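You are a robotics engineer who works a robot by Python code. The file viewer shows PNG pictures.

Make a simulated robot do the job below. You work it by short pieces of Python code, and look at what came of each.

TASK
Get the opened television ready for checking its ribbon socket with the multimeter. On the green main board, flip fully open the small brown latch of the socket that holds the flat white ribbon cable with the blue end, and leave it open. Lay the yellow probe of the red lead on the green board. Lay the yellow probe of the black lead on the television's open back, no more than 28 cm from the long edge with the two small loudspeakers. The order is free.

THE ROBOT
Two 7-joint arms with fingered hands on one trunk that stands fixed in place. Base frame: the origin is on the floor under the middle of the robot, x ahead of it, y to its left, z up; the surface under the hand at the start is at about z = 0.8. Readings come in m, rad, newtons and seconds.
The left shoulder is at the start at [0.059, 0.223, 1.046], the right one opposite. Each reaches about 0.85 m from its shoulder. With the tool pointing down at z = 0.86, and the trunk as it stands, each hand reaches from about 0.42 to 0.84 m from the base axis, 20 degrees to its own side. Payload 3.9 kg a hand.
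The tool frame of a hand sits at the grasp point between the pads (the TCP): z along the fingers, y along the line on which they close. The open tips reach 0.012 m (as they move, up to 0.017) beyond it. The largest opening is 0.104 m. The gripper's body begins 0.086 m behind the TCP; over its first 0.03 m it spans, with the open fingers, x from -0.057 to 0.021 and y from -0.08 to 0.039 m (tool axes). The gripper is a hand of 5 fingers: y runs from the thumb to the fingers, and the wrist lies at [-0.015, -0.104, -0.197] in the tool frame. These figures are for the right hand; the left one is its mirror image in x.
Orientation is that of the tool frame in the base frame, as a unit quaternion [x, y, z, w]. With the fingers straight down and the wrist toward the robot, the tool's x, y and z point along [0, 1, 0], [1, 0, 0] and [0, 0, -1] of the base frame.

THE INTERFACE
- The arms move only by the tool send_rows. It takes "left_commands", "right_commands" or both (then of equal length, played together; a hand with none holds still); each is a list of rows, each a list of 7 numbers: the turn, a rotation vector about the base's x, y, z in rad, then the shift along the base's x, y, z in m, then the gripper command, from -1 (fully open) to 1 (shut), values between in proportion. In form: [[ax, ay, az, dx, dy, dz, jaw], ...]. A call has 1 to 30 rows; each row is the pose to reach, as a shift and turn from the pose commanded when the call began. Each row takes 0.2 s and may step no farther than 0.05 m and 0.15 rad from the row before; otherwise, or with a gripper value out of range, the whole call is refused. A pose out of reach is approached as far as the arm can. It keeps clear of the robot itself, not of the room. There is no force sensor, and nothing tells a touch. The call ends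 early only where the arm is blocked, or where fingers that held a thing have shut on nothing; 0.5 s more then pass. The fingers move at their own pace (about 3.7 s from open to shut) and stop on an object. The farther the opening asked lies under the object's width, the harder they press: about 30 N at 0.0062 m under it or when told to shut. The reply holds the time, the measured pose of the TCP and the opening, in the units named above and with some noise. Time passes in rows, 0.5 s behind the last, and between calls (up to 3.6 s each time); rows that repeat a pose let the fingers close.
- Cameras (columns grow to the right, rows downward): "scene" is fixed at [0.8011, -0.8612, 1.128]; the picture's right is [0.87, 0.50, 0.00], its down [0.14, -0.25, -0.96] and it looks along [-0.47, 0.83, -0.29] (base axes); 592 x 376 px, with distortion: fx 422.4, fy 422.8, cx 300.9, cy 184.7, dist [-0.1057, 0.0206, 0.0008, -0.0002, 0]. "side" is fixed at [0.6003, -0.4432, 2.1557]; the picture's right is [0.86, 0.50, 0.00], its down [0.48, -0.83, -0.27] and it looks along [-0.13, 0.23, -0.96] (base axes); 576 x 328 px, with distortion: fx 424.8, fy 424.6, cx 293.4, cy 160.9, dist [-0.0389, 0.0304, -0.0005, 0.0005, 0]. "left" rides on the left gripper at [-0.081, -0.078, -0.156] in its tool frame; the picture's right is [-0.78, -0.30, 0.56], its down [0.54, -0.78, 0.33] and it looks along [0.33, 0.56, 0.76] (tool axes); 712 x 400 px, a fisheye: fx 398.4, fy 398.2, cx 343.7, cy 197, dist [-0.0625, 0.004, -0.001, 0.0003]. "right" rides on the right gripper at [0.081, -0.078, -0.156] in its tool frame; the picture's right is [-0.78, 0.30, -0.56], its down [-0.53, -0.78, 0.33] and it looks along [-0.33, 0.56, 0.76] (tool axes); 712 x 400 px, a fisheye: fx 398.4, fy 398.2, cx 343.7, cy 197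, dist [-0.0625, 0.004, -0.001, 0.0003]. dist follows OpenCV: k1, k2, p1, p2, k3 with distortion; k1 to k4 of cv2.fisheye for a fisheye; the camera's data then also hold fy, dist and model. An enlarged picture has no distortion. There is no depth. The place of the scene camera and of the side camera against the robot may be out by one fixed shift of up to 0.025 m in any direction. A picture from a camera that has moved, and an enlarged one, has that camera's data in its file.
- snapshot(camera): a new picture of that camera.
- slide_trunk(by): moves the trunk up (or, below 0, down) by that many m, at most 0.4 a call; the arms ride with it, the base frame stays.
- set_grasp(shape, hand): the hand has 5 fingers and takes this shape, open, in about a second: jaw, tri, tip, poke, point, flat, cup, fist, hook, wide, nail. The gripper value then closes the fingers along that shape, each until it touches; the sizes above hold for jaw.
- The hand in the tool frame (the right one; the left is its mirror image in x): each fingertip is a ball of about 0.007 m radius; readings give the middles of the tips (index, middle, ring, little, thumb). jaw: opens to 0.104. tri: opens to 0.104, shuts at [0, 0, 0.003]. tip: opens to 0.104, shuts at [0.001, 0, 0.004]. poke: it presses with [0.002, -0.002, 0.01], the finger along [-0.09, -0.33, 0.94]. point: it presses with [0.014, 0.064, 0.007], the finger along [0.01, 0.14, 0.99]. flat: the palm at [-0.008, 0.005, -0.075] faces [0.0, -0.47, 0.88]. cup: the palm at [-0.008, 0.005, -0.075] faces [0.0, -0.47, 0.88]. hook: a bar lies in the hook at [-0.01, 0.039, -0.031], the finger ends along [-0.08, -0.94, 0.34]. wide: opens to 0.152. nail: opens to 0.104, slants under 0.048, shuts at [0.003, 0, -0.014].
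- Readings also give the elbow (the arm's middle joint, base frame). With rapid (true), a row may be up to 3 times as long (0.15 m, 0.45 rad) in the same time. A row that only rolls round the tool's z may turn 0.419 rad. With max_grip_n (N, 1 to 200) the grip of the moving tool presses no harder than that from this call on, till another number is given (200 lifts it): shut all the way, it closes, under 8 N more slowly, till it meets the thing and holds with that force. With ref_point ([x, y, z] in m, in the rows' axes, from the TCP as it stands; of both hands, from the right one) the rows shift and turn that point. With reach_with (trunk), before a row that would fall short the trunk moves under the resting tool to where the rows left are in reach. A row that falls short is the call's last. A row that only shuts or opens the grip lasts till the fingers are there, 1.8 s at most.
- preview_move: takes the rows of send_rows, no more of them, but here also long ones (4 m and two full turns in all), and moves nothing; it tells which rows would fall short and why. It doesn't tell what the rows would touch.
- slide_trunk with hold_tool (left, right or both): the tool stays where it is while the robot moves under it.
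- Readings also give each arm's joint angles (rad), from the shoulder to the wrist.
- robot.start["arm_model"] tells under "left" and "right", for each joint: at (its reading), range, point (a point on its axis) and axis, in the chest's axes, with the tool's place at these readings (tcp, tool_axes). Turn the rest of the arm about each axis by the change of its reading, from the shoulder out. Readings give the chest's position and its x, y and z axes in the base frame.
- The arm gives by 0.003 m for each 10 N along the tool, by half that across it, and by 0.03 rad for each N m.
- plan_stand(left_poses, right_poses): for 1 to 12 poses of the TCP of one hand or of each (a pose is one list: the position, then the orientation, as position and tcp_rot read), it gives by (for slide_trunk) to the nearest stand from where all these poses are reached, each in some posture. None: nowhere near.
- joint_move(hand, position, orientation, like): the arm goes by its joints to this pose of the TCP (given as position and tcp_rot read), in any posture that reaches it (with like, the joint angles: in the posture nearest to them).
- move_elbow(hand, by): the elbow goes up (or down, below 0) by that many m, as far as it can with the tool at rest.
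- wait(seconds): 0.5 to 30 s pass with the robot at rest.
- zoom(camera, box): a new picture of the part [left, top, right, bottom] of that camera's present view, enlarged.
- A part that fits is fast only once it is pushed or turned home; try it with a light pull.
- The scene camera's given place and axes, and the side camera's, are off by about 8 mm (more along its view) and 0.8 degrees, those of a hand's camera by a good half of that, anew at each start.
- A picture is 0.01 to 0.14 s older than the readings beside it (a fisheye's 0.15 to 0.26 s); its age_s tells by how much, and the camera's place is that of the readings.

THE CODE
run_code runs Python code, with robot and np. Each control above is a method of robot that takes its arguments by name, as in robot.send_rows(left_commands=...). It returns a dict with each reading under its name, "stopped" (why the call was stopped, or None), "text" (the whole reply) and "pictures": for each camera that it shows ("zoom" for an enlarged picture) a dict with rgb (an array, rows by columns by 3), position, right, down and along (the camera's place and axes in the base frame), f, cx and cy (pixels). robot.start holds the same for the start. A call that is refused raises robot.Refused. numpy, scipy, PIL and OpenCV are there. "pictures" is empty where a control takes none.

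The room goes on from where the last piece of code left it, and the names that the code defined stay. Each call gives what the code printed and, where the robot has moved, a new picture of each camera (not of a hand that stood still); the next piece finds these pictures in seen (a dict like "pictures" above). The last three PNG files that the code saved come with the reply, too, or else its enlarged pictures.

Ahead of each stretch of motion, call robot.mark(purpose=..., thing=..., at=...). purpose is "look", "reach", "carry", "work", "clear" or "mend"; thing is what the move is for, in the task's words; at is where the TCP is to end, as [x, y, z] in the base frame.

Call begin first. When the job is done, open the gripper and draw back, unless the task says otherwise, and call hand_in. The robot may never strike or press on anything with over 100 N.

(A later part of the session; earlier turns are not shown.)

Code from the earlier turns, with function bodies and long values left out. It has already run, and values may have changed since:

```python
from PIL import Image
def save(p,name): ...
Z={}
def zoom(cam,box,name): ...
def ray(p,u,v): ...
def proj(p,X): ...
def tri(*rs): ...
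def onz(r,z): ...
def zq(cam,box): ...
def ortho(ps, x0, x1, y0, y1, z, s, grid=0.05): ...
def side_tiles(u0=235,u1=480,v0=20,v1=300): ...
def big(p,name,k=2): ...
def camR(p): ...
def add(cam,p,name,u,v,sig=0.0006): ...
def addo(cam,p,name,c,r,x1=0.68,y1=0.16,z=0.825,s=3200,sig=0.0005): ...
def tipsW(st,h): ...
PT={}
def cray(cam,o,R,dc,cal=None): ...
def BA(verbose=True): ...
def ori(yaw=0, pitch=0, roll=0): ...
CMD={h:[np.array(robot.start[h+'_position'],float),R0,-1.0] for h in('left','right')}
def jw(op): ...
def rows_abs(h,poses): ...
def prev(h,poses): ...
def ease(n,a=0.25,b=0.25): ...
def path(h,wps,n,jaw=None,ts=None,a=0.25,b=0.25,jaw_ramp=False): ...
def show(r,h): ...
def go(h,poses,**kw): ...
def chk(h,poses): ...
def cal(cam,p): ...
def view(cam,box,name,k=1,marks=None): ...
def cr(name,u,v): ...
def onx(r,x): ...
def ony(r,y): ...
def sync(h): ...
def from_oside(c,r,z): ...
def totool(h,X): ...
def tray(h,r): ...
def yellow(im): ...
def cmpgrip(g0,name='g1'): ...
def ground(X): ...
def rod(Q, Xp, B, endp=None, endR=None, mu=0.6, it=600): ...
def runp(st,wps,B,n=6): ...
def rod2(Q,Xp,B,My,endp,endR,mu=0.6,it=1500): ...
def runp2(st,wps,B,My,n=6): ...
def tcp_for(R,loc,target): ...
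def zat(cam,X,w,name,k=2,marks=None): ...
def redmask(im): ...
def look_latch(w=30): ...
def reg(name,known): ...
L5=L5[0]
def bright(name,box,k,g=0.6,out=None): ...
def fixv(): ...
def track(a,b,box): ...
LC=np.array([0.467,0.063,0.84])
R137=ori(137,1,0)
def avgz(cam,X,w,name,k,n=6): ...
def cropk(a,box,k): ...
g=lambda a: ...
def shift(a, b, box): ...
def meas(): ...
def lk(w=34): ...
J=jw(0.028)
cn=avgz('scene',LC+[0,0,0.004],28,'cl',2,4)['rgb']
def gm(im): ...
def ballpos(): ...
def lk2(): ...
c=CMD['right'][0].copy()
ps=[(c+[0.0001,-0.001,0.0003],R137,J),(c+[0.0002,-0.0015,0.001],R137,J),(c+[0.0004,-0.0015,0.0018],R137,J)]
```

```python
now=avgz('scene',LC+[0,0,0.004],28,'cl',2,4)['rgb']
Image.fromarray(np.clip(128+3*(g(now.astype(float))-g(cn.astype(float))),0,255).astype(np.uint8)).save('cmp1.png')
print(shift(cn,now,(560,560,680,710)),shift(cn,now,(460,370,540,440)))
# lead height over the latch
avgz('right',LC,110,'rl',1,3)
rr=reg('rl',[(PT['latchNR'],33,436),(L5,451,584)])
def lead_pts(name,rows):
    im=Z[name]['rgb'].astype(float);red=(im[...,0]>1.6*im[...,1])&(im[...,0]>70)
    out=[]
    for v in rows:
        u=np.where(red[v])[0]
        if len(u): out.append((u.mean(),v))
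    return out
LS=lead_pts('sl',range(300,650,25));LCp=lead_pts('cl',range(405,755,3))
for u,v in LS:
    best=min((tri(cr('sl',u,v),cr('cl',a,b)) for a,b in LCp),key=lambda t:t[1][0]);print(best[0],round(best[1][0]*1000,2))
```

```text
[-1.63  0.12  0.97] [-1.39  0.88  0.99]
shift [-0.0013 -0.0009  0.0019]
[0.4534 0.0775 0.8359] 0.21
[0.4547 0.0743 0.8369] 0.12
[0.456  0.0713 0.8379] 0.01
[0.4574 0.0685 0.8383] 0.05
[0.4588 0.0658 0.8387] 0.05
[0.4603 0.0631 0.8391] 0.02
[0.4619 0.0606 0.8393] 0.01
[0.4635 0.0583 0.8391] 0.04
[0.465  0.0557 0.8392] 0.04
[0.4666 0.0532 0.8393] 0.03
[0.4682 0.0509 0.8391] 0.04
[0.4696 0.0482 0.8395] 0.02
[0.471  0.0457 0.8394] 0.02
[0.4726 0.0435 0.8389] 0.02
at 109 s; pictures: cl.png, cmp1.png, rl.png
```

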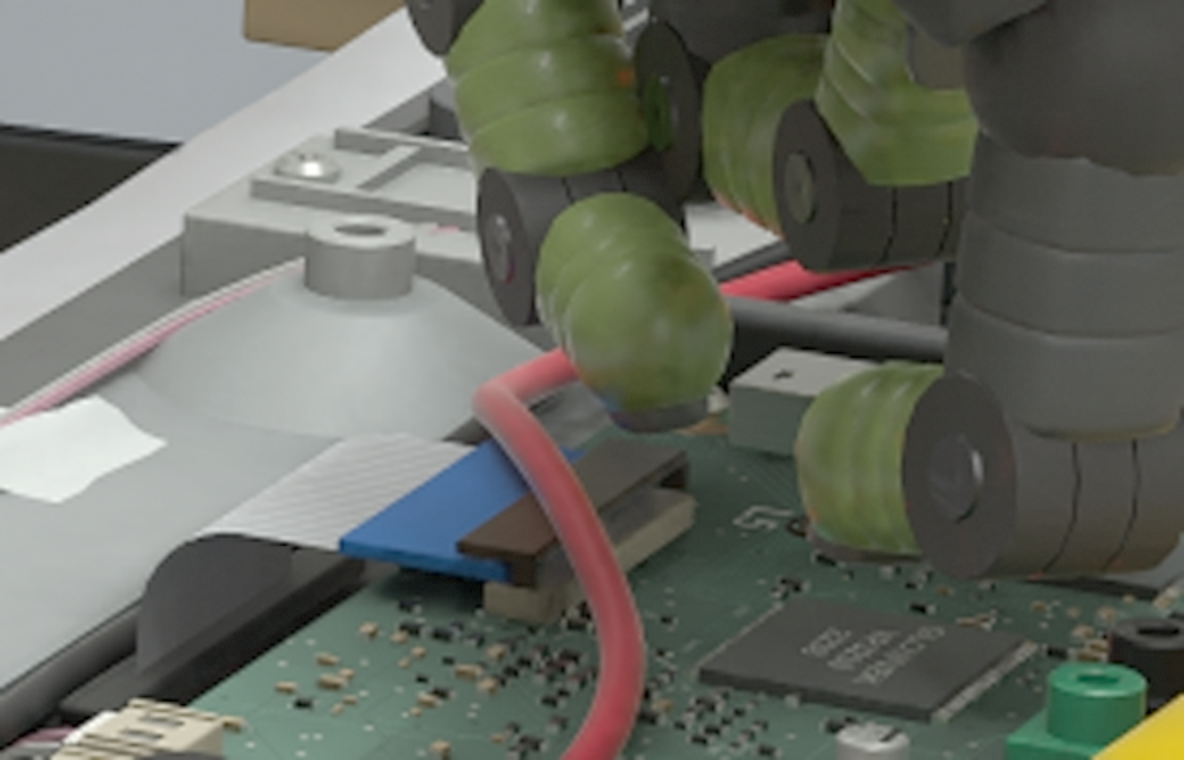

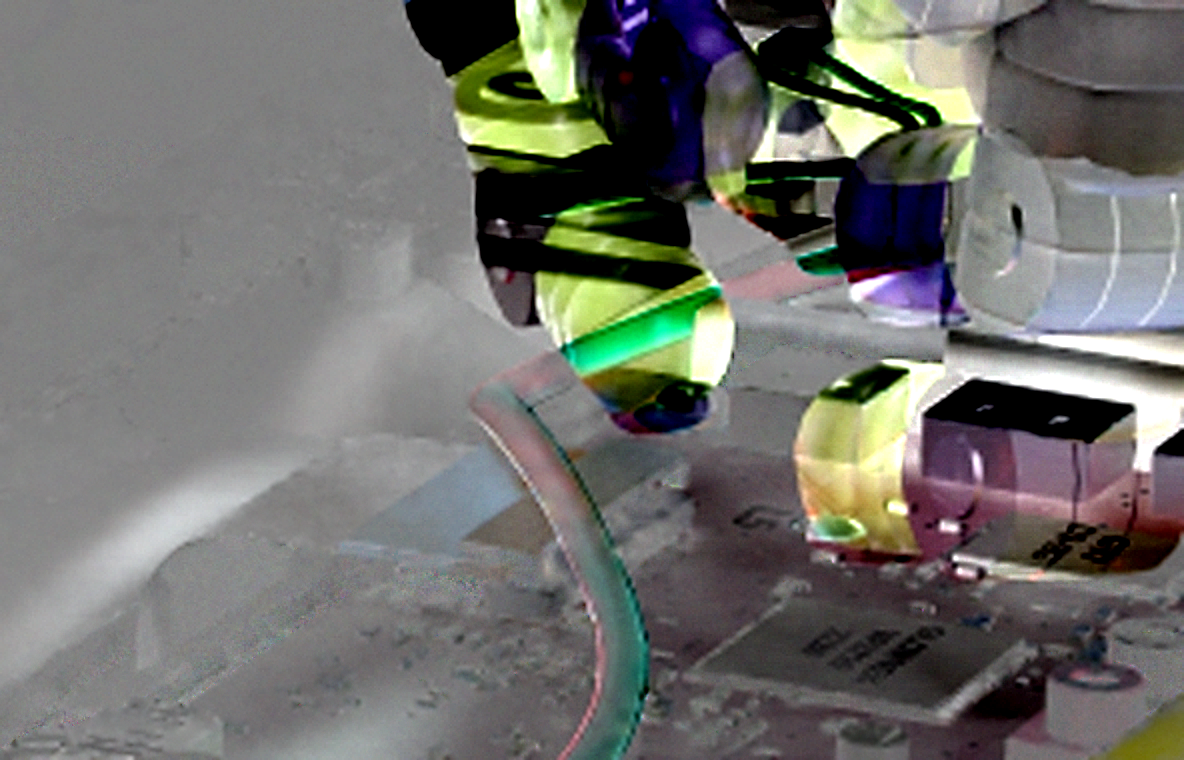

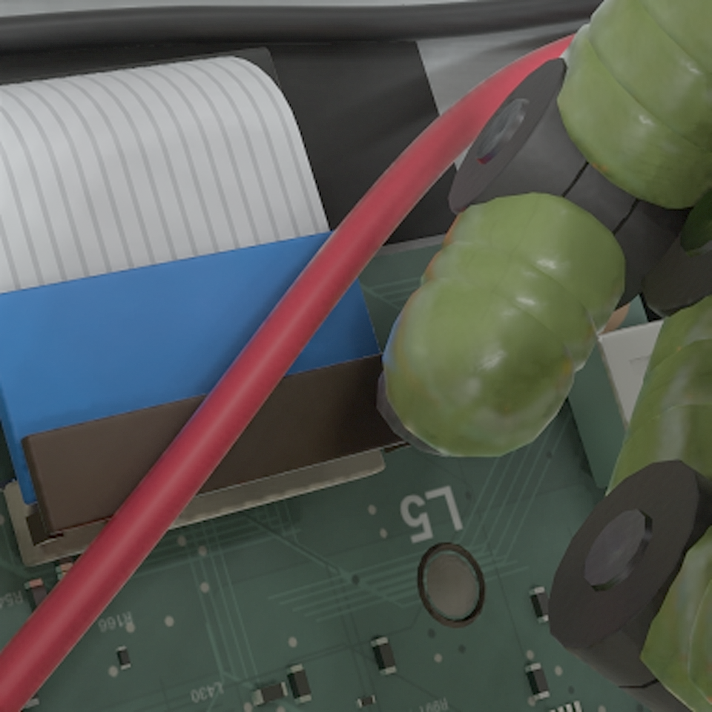

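```python
tg=np.array([0.4815,0.0665,0.8272])
robot.mark(purpose='mend',thing='brown latch of the ribbon socket',at=tg.tolist())
go('right',path('right',[(np.array([0.4825,0.0645,0.833]),R137),(tg,R137)],6));lk2()
```

```text
t 111.6 stopped None
right pos [0.4836, 0.0663, 0.8257] cmd [0.4815 0.0665 0.8272] rot err deg [ 0.1295 -0.0095 -0.0751] gap 0.0279
tips tool [[0.0013, 0.0204, -0.0139], [-0.009, -0.0044, -0.0463], [-0.0245, -0.0066, -0.0547], [-0.0367, -0.0075, -0.062], [0.0024, -0.022, -0.0149]]
tips base
 [[0.4676 0.0794 0.8393]
 [0.4924 0.0703 0.8721]
 [0.5044 0.0802 0.8805]
 [0.5133 0.0886 0.8879]
 [0.4978 0.0497 0.8409]]
joints [1.527, 0.082, -1.248, 1.124, 1.859, -1.614, -1.344] elbow [0.3783, -0.231, 0.9811] chest [0.0237, 0.0024, 1.0521]
ball (array([0.4666, 0.0774, 0.842 ]), [0.00022085104504513105, 0.0002208510450450288]) [-25.73  14.69   0.96] [-31.04  25.65   0.91]
blue [0.05 0.13 1.  ] latch [-0.18  0.02  1.  ] thumb [-30.98  41.12   0.99]
at 112 s; pictures: scene, right, side, cl.png, rl.png, sl.png
```

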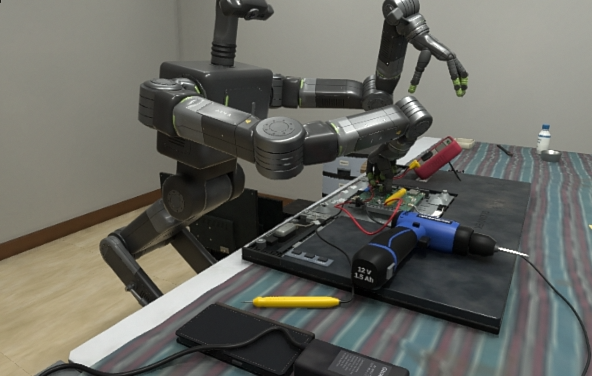

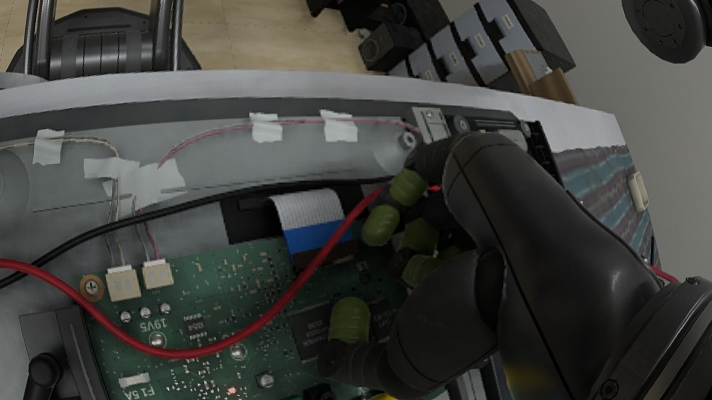

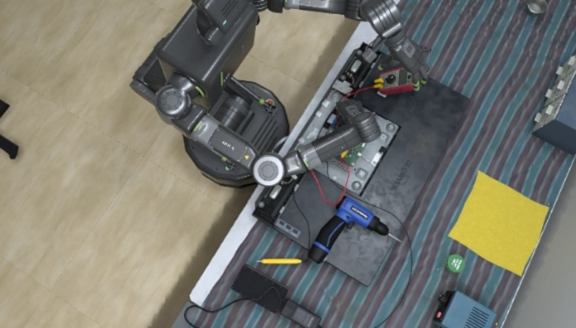

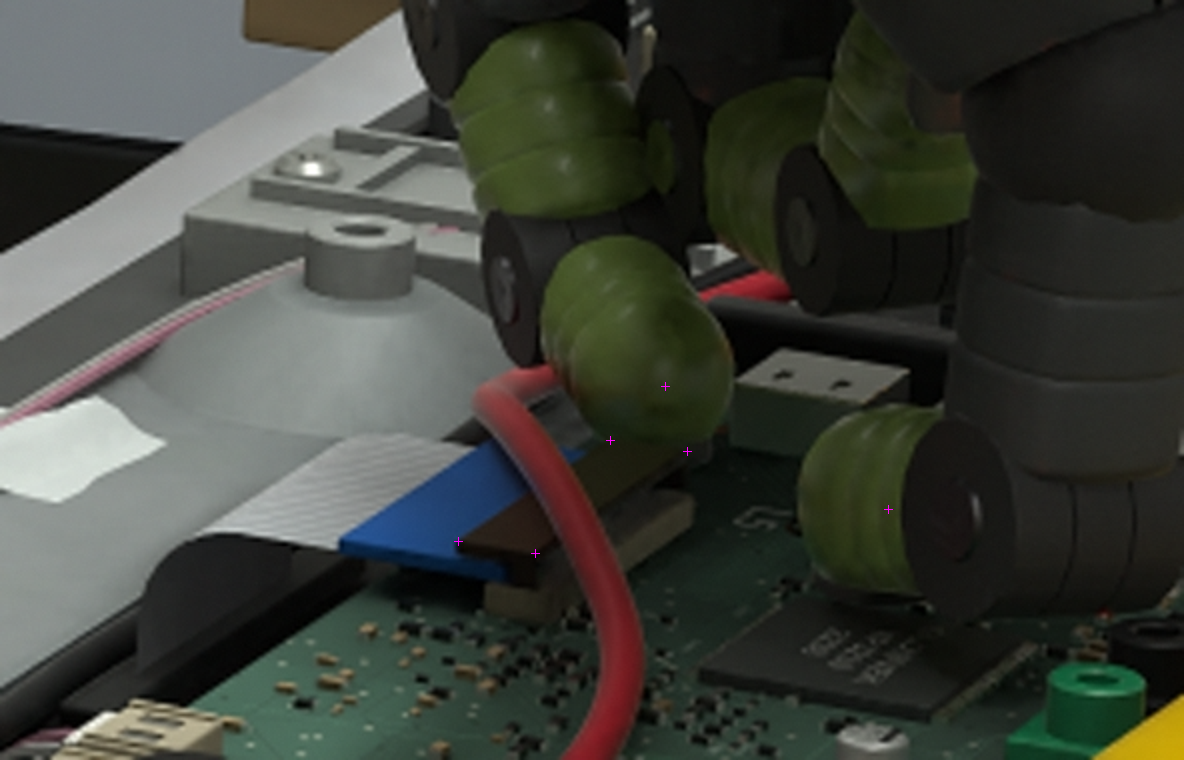

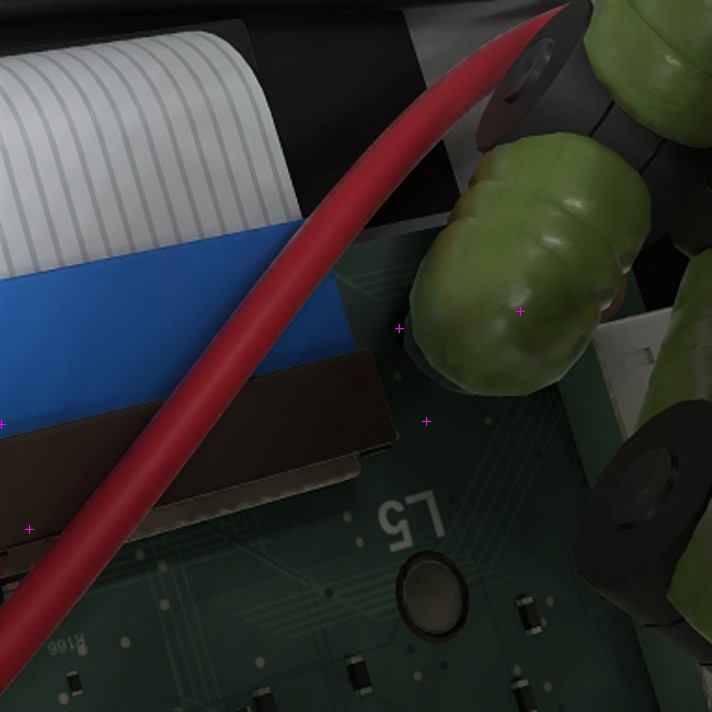

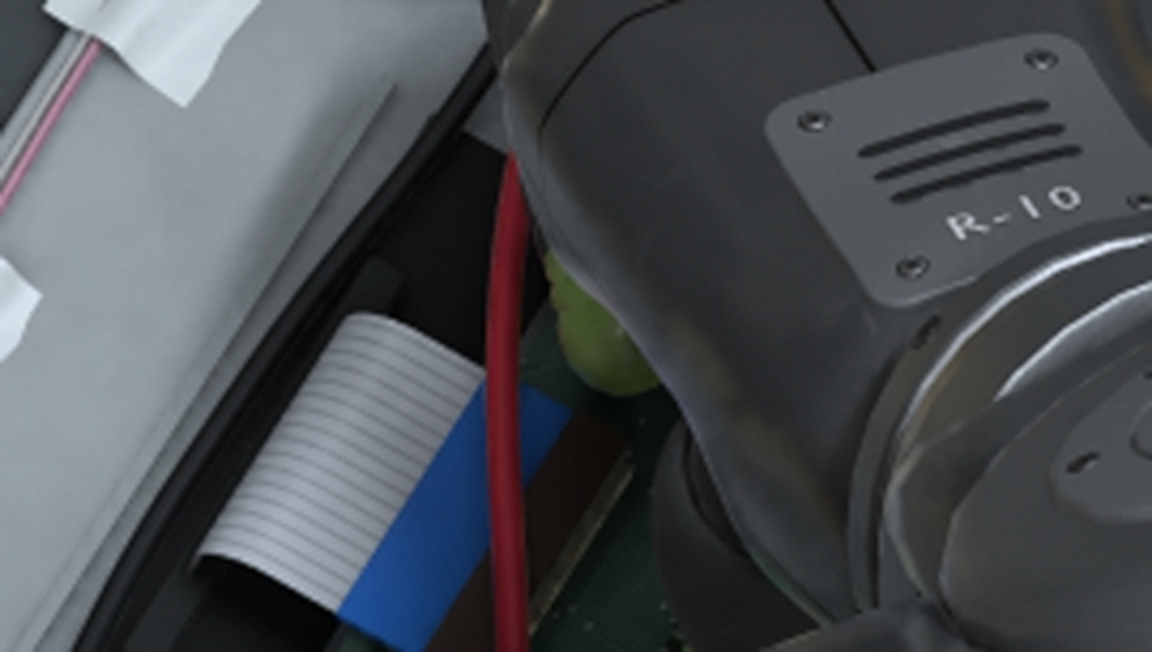

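```python
c=CMD['right'][0].copy()
robot.mark(purpose='work',thing='brown latch of the ribbon socket',at=[0.487,0.059,0.834])
ps=[(c+[0.0002,-0.002,-0.0002],R137,J),(c+[0.0004,-0.004,-0.0002],R137,J),(c+[0.0007,-0.0055,-0.0002],R137,J),(c+[0.001,-0.007,-0.0002],R137,J)]
go('right',ps);lk2()
```

```text
t 112.9 stopped None
right pos [0.4833, 0.0602, 0.8256] cmd [0.4825 0.0595 0.827 ] rot err deg [ 0.1307 -0.0101 -0.2258] gap 0.0289
tips tool [[0.002, 0.0234, -0.013], [-0.009, -0.0044, -0.0463], [-0.0245, -0.0066, -0.0547], [-0.0367, -0.0075, -0.062], [0.0024, -0.022, -0.0149]]
tips base
 [[0.4647 0.0749 0.8382]
 [0.4921 0.0642 0.872 ]
 [0.5042 0.0741 0.8804]
 [0.5131 0.0824 0.8878]
 [0.4975 0.0435 0.8408]]
joints [1.525, 0.098, -1.243, 1.14, 1.861, -1.62, -1.342] elbow [0.3809, -0.2373, 0.9812] chest [0.0245, 0.001, 1.0532]
ball (array([0.4663, 0.0726, 0.8425]), [7.893674379826254e-05, 7.893674379817818e-05]) [-47.9   46.82   0.84] [-56.18  33.12   0.9 ]
blue [-1.64 -1.86  0.99] latch [-0.1  -0.04  1.  ] thumb [-93.7   44.88   0.93]
at 113 s; pictures: scene, right, side, cl.png, rl.png, sl.png
```

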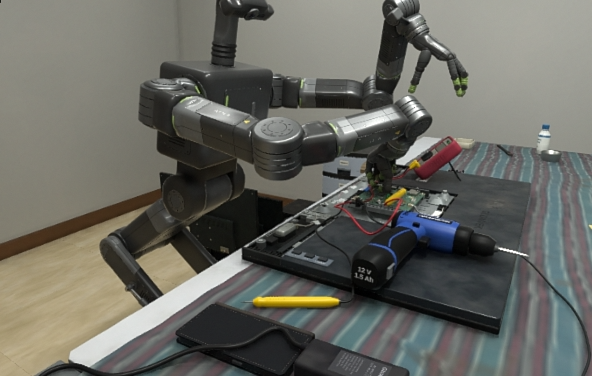

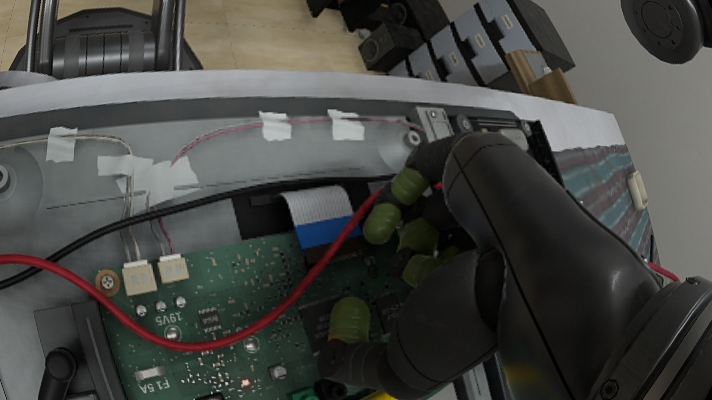

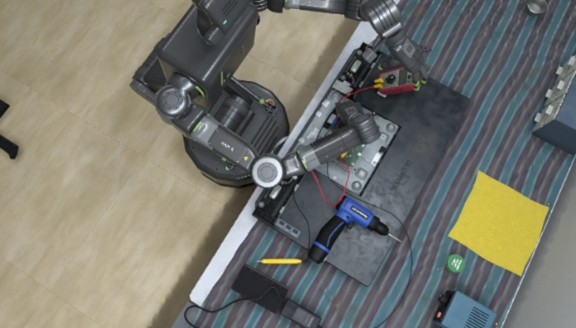

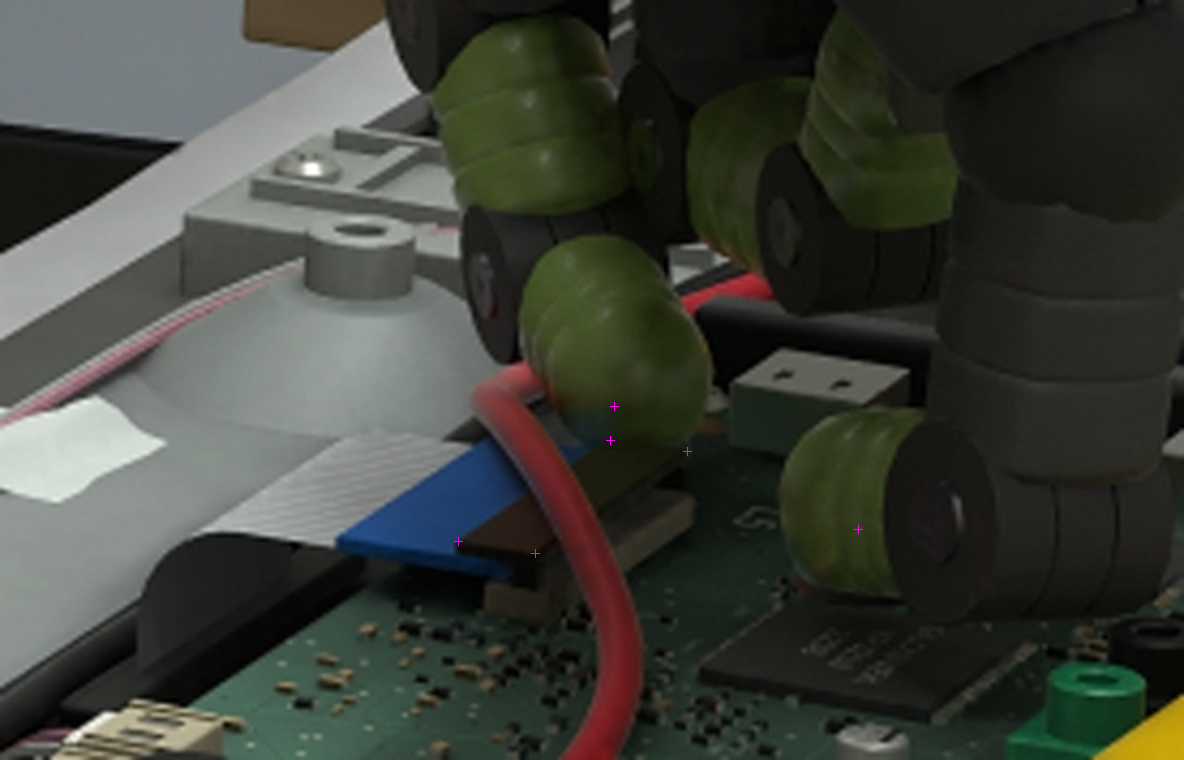

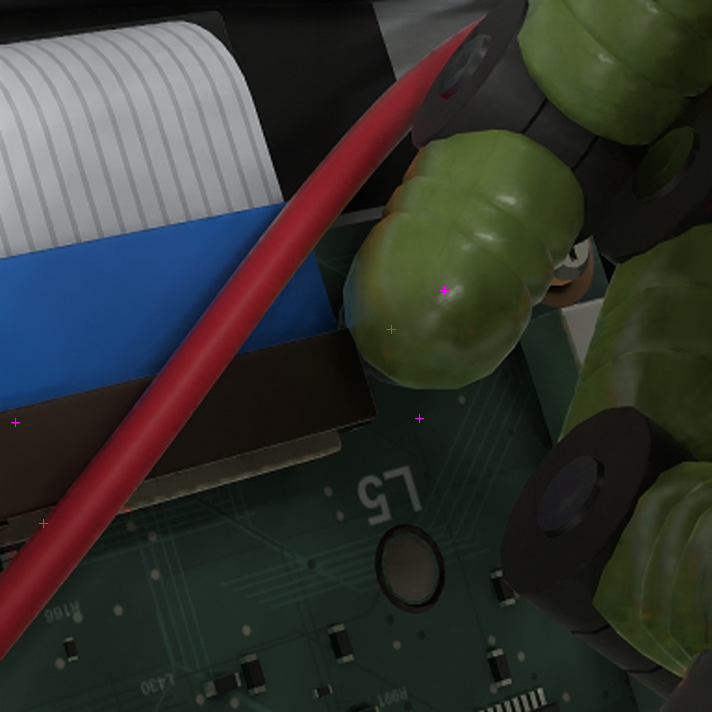

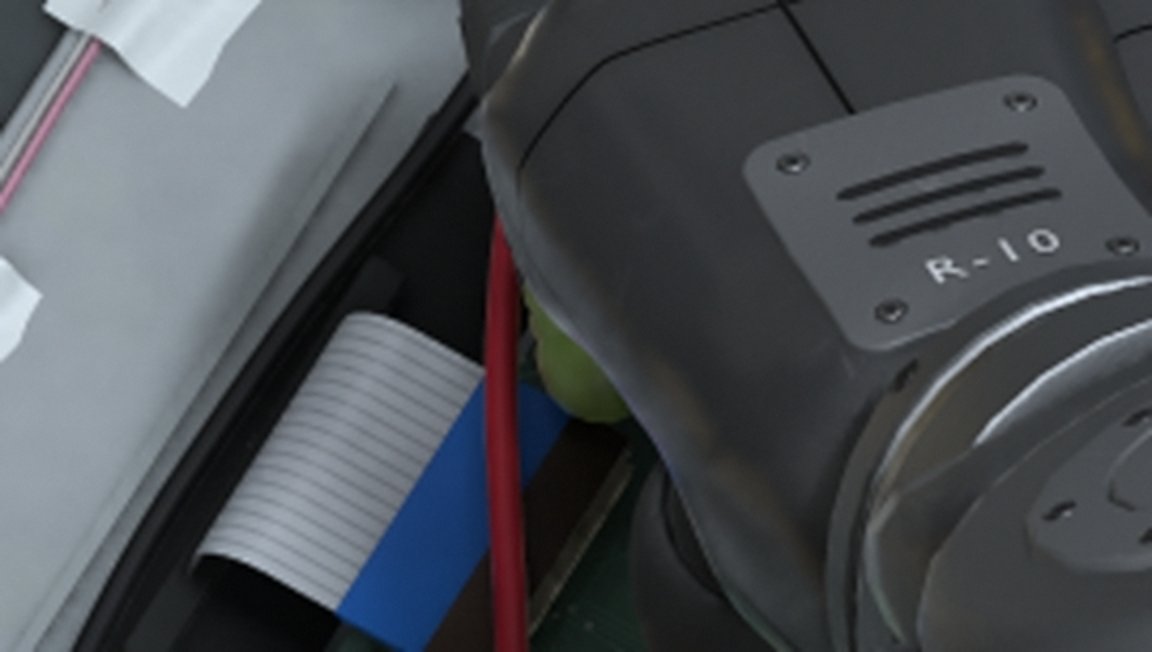

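```python
avgz('right',LC,110,'rl',1,5);bright('rl',[280,260,460,440],6,g=0.42)
avgz('scene',LC+[0,0,0.004],28,'cl',2,5);bright('cl',[540,330,760,520],5,g=0.42)
Image.open('rl_b.png').save('rl_c.png')
```

```text
at 113 s; pictures: cl.png, cl_b.png, rl_c.png
```

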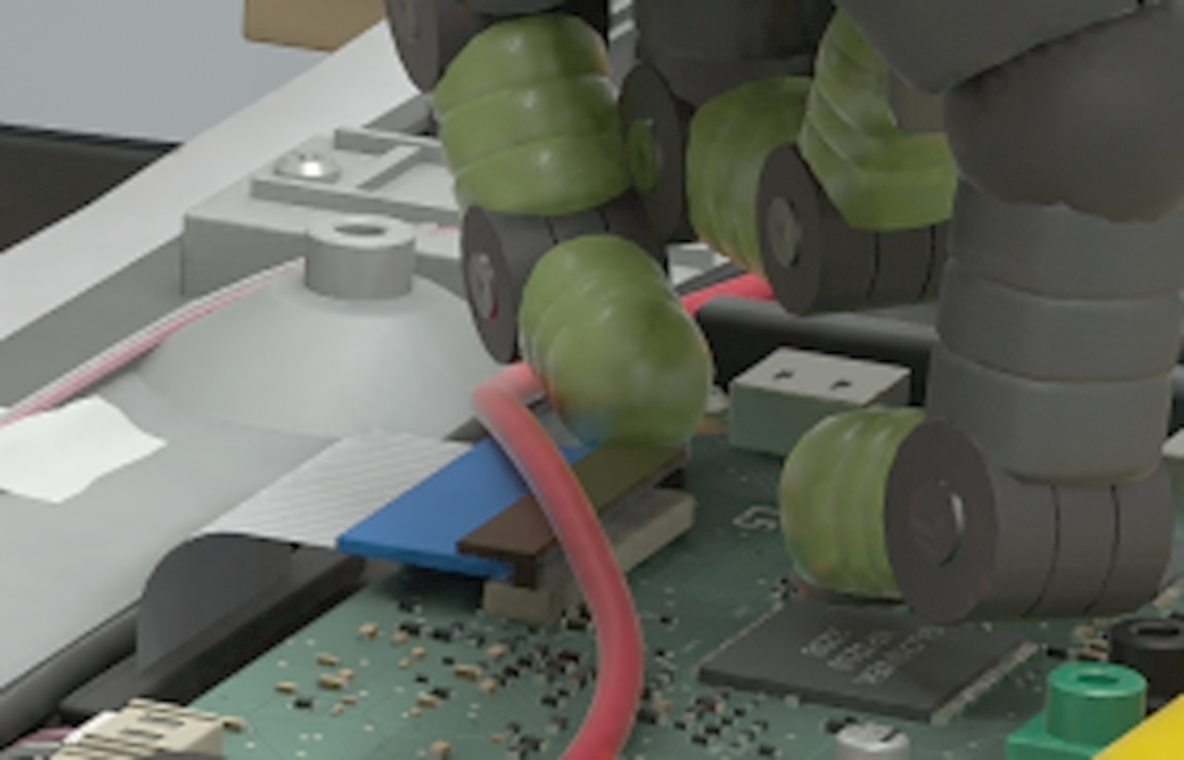

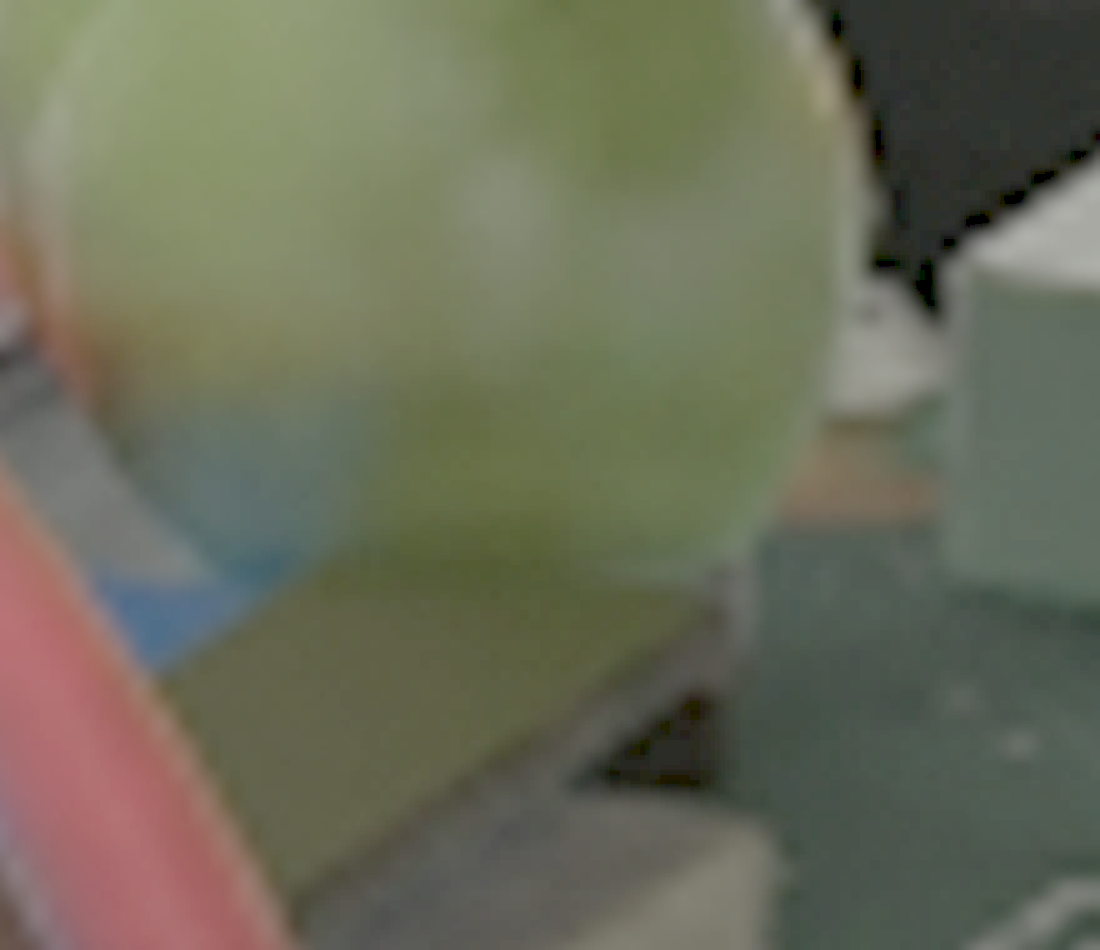

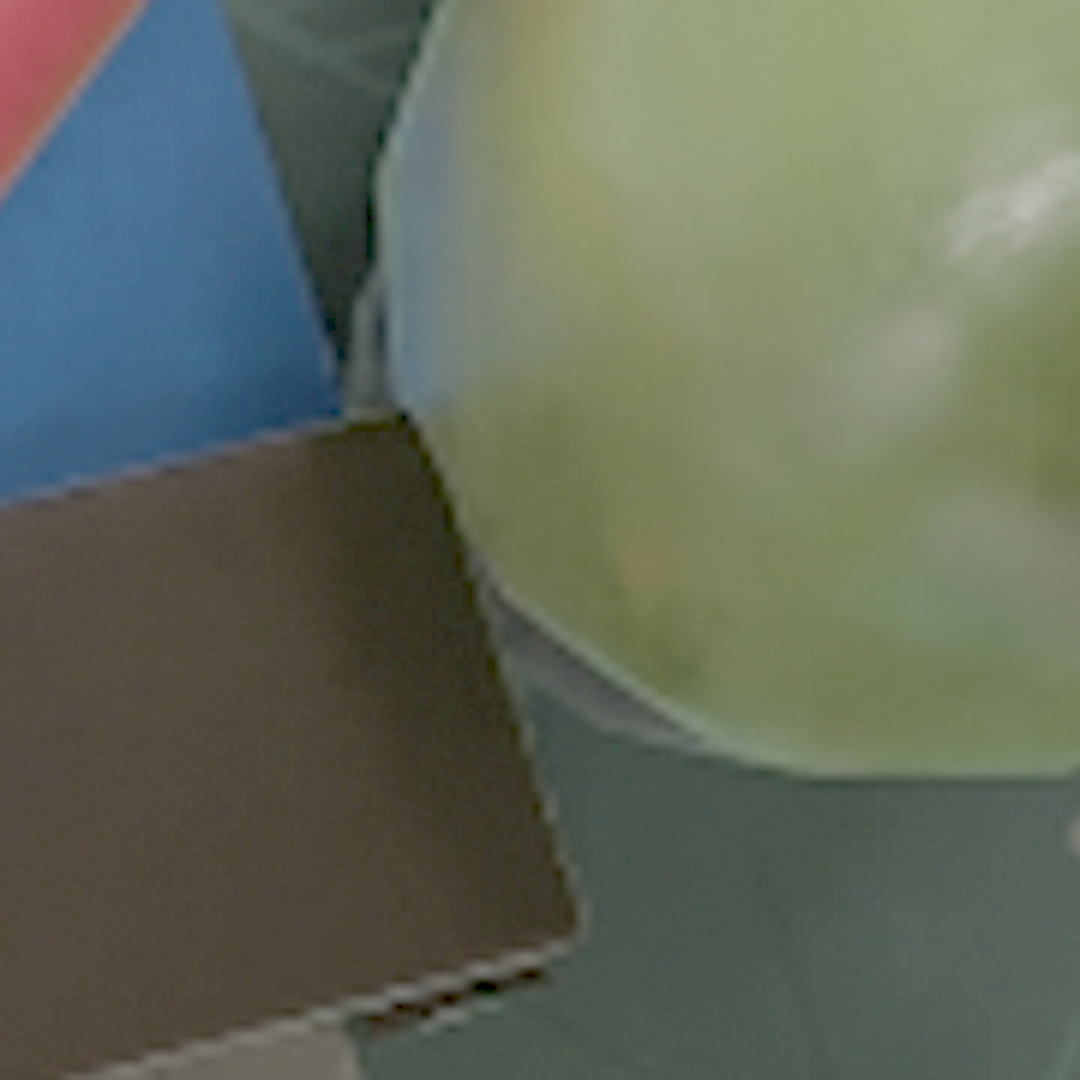

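```python
c=CMD['right'][0].copy()
ps=[(c+[0.0012,-0.0015,0.0],R137,J)]+[(c+[0.0012+0.0002*i,-0.0022,0.0008*i],R137,J) for i in range(1,5)]
go('right',ps);lk2()
```

```text
t 114.6 stopped None
right pos [0.4844, 0.0588, 0.8276] cmd [0.4845 0.0573 0.8302] rot err deg [ 0.0256 -0.0557 -0.2262] gap 0.0295
tips tool [[0.002, 0.0234, -0.013], [-0.009, -0.0044, -0.0463], [-0.0245, -0.0066, -0.0547], [-0.0367, -0.0075, -0.062], [0.0024, -0.022, -0.0149]]
tips base
 [[0.4658 0.0735 0.8402]
 [0.4931 0.0629 0.874 ]
 [0.5052 0.0728 0.8824]
 [0.5142 0.0811 0.8898]
 [0.4986 0.0422 0.8429]]
joints [1.529, 0.101, -1.241, 1.14, 1.861, -1.623, -1.344] elbow [0.3802, -0.2387, 0.9826] chest [0.0238, 0.002, 1.0512]
ball (array([0.4671, 0.0717, 0.8432]), [0.00047330378980916154, 0.0004733037898091391]) [-47.87  54.29   0.8 ] [-45.22  30.04   0.94]
blue [-2.05 -2.3   1.  ] latch [-0.14 -0.03  1.  ] thumb [-40.76  36.8    0.99]
at 115 s; pictures: scene, side, cl.png, rl.png, sl.png
```

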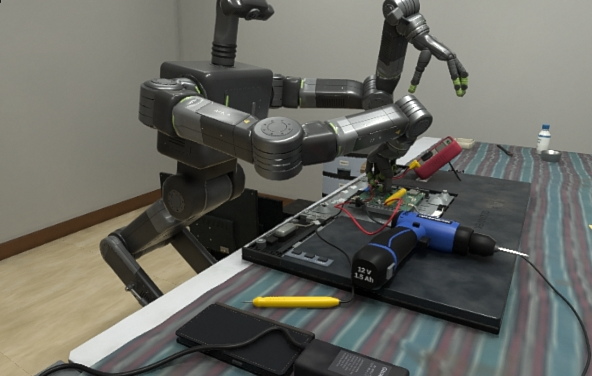

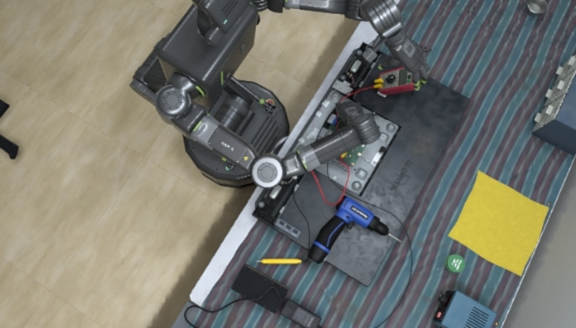

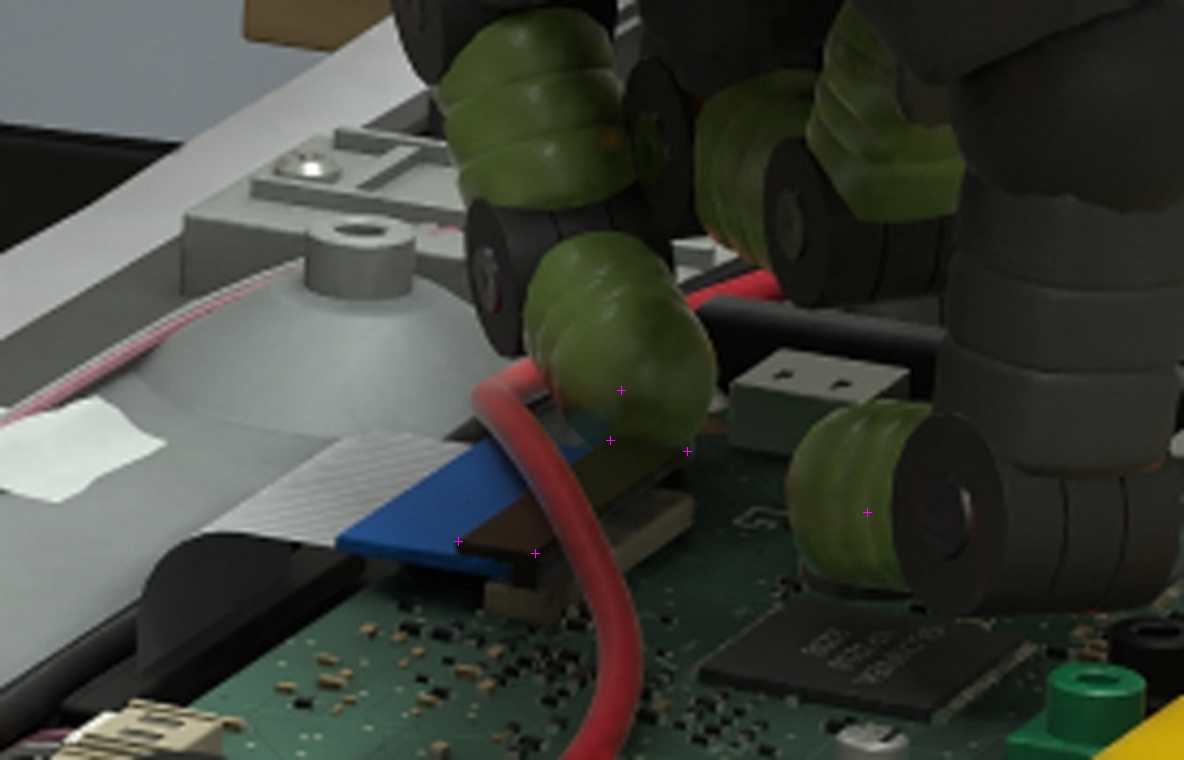

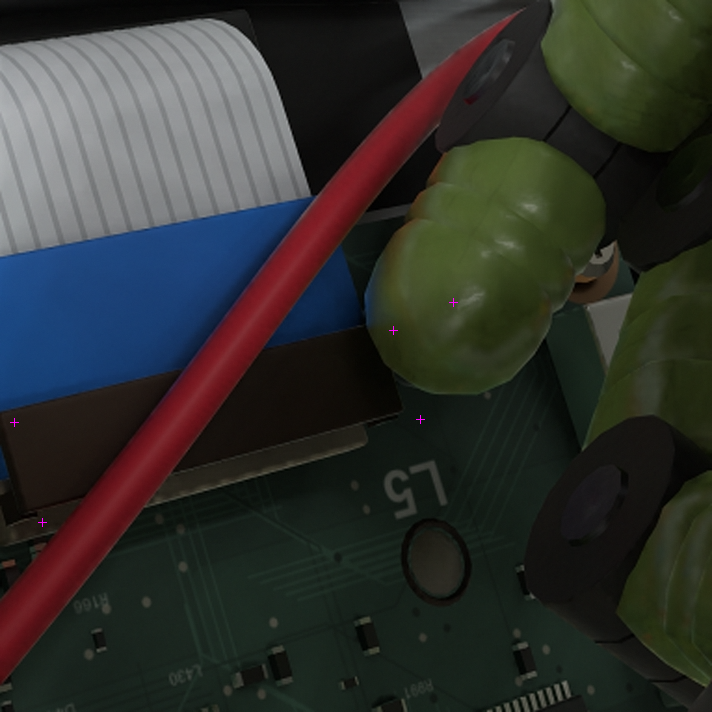

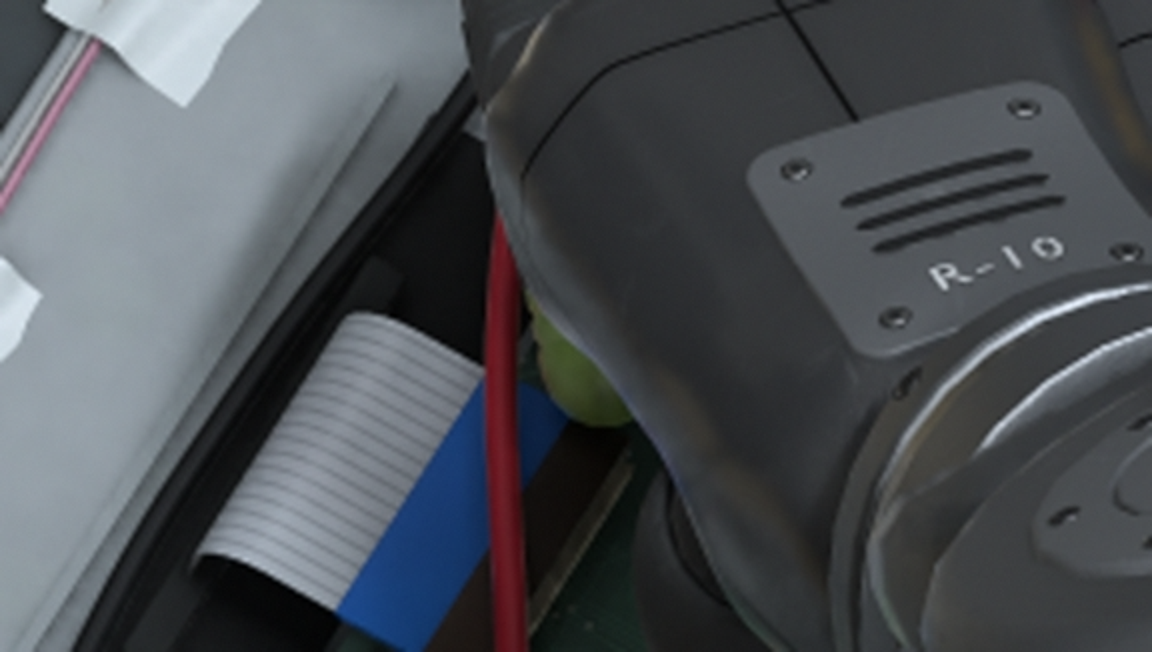

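```python
c=CMD['right'][0].copy()
ps=[(c+[0,0,0.0009*i],R137,J) for i in range(1,4)]
go('right',ps);lk2()
```

```text
t 115.6 stopped None
right pos [0.4843, 0.0592, 0.8276] cmd [0.4845 0.0573 0.8329] rot err deg [-0.0811 -0.1     0.0292] gap 0.0293
tips tool [[0.002, 0.0234, -0.013], [-0.009, -0.0044, -0.0463], [-0.0245, -0.0066, -0.0547], [-0.0367, -0.0075, -0.062], [0.0024, -0.022, -0.0149]]
tips base
 [[0.4656 0.0739 0.8401]
 [0.493  0.0634 0.874 ]
 [0.505  0.0734 0.8824]
 [0.5139 0.0818 0.8897]
 [0.4985 0.0426 0.8429]]
joints [1.529, 0.099, -1.243, 1.138, 1.859, -1.625, -1.342] elbow [0.3802, -0.2387, 0.9826] chest [0.0238, 0.0021, 1.0512]
ball (array([0.4671, 0.0721, 0.8431]), [0.00043708378034110646, 0.0004370837803411476]) [-46.41  51.41   0.84] [-44.8   29.34   0.94]
blue [-1.83 -2.5   0.99] latch [-0.55  0.14  1.  ] thumb [-40.67  34.01   0.99]
at 116 s; pictures: scene, side, cl.png, rl.png, sl.png
```

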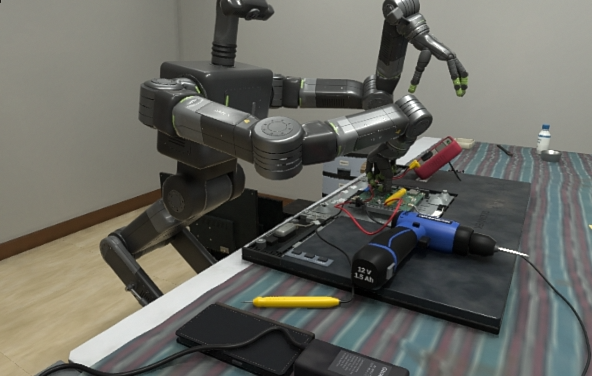

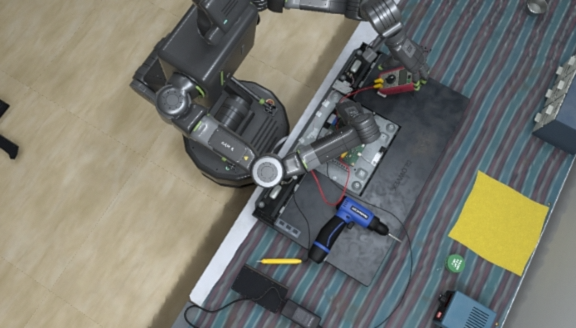

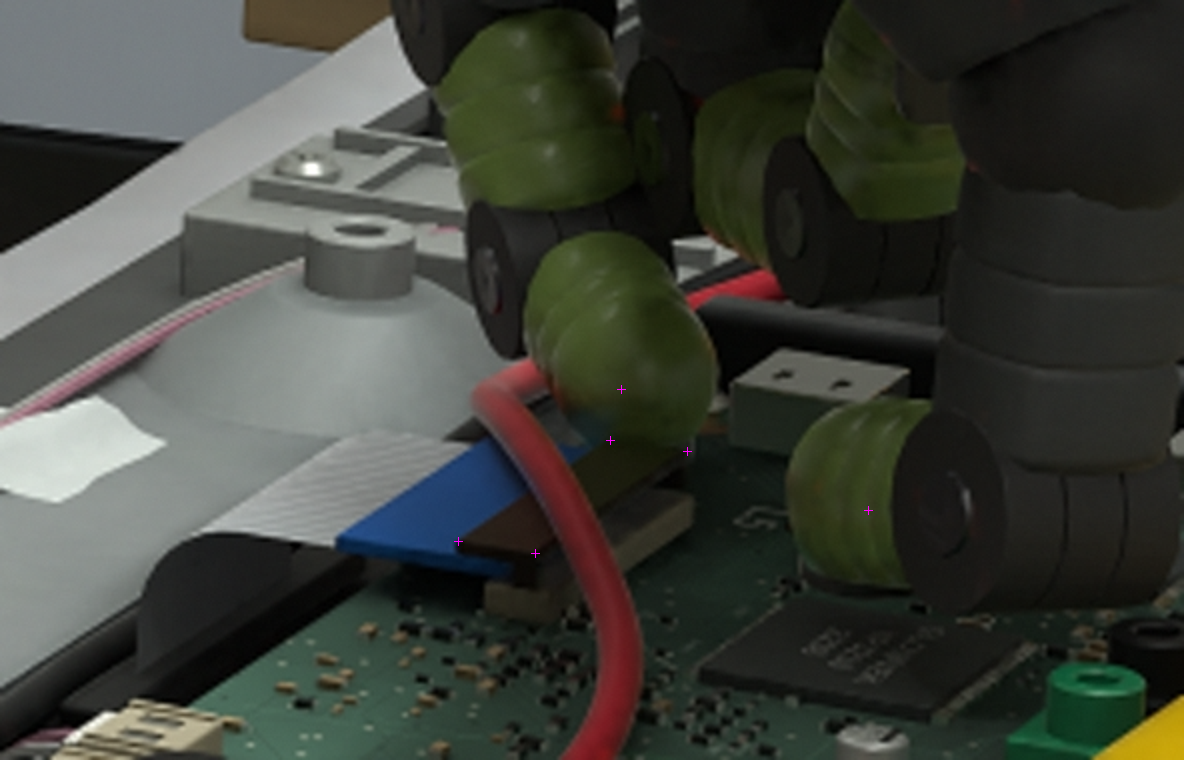

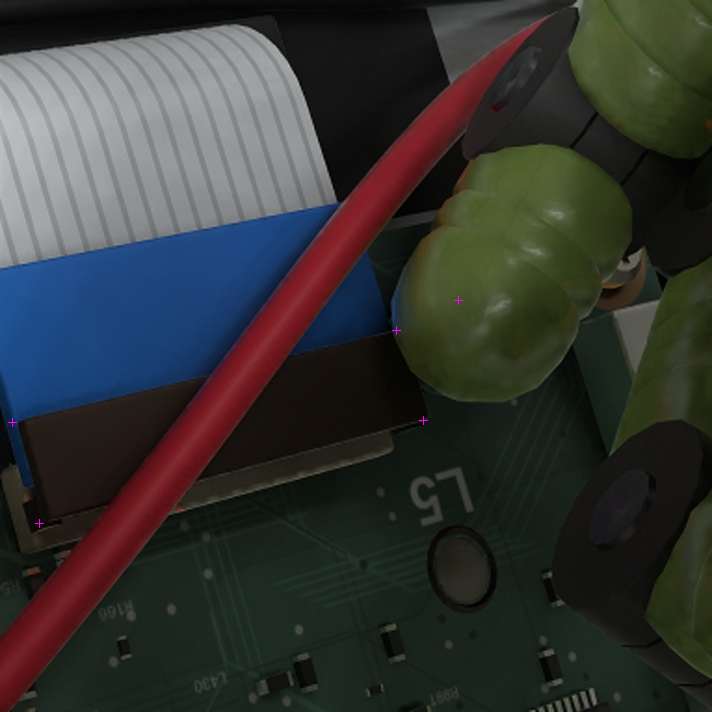

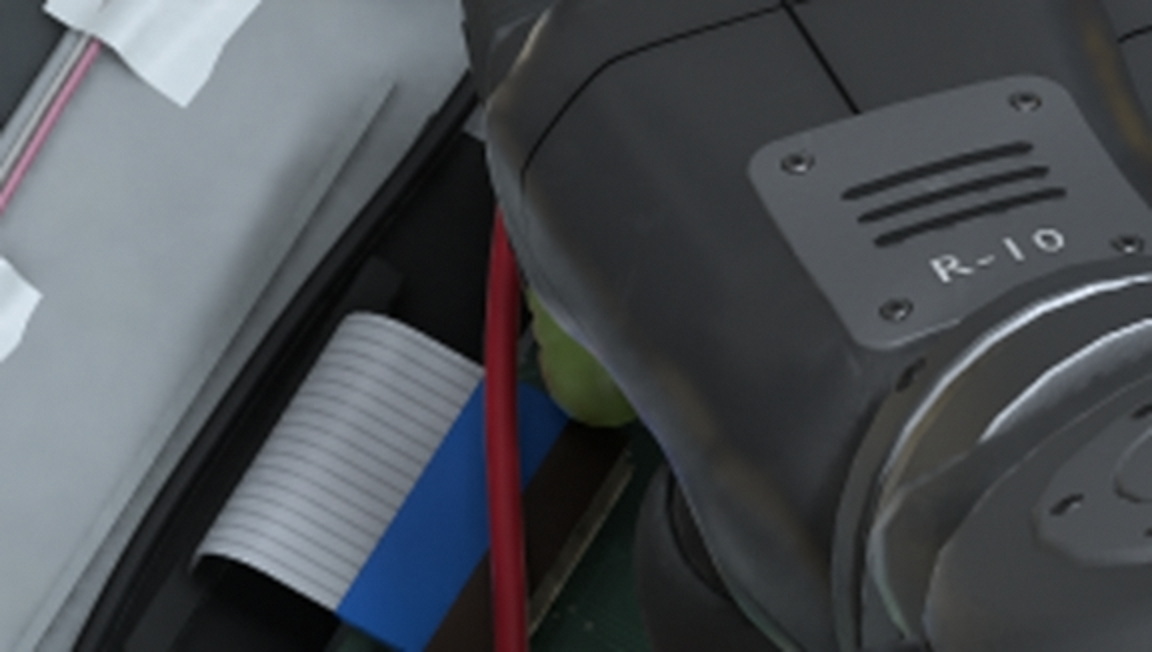

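```python
tg=np.array([0.4826,0.0672,0.8285])
robot.mark(purpose='mend',thing='brown latch of the ribbon socket',at=tg.tolist())
ps=[(np.array(p),R137,J) for p in ([0.4842,0.0585,0.8305],[0.4836,0.061,0.8287],[0.4830,0.064,0.8283],[0.4826,0.0665,0.8284],tg)]
go('right',ps);lk2()
```

```text
t 117.1 stopped None
right pos [0.4852, 0.0663, 0.8249] cmd [0.4826 0.0672 0.8285] rot err deg [ 0.0696 -0.1594  0.0305] gap 0.0247
tips tool [[0.0034, 0.0161, -0.0157], [-0.009, -0.0044, -0.0463], [-0.0245, -0.0066, -0.0547], [-0.0367, -0.0075, -0.062], [0.0024, -0.022, -0.0149]]
tips base
 [[0.4709 0.075  0.8403]
 [0.4938 0.0704 0.8713]
 [0.5059 0.0803 0.8798]
 [0.5147 0.0887 0.8871]
 [0.4994 0.0497 0.8402]]
joints [1.525, 0.079, -1.243, 1.121, 1.852, -1.62, -1.344] elbow [0.3811, -0.2293, 0.9798] chest [0.0246, 0.0007, 1.0526]
ball (array([0.4691, 0.0775, 0.8417]), [0.0008473384936875878, 0.0008473384936877261]) [-11.51  24.9    0.79] [ 3.94 33.24  0.89]
blue [-1.55 -2.05  1.  ] latch [0.02 0.06 1.  ] thumb [-19.81  43.44   0.98]
at 117 s; pictures: scene, right, side, cl.png, rl.png, sl.png
```

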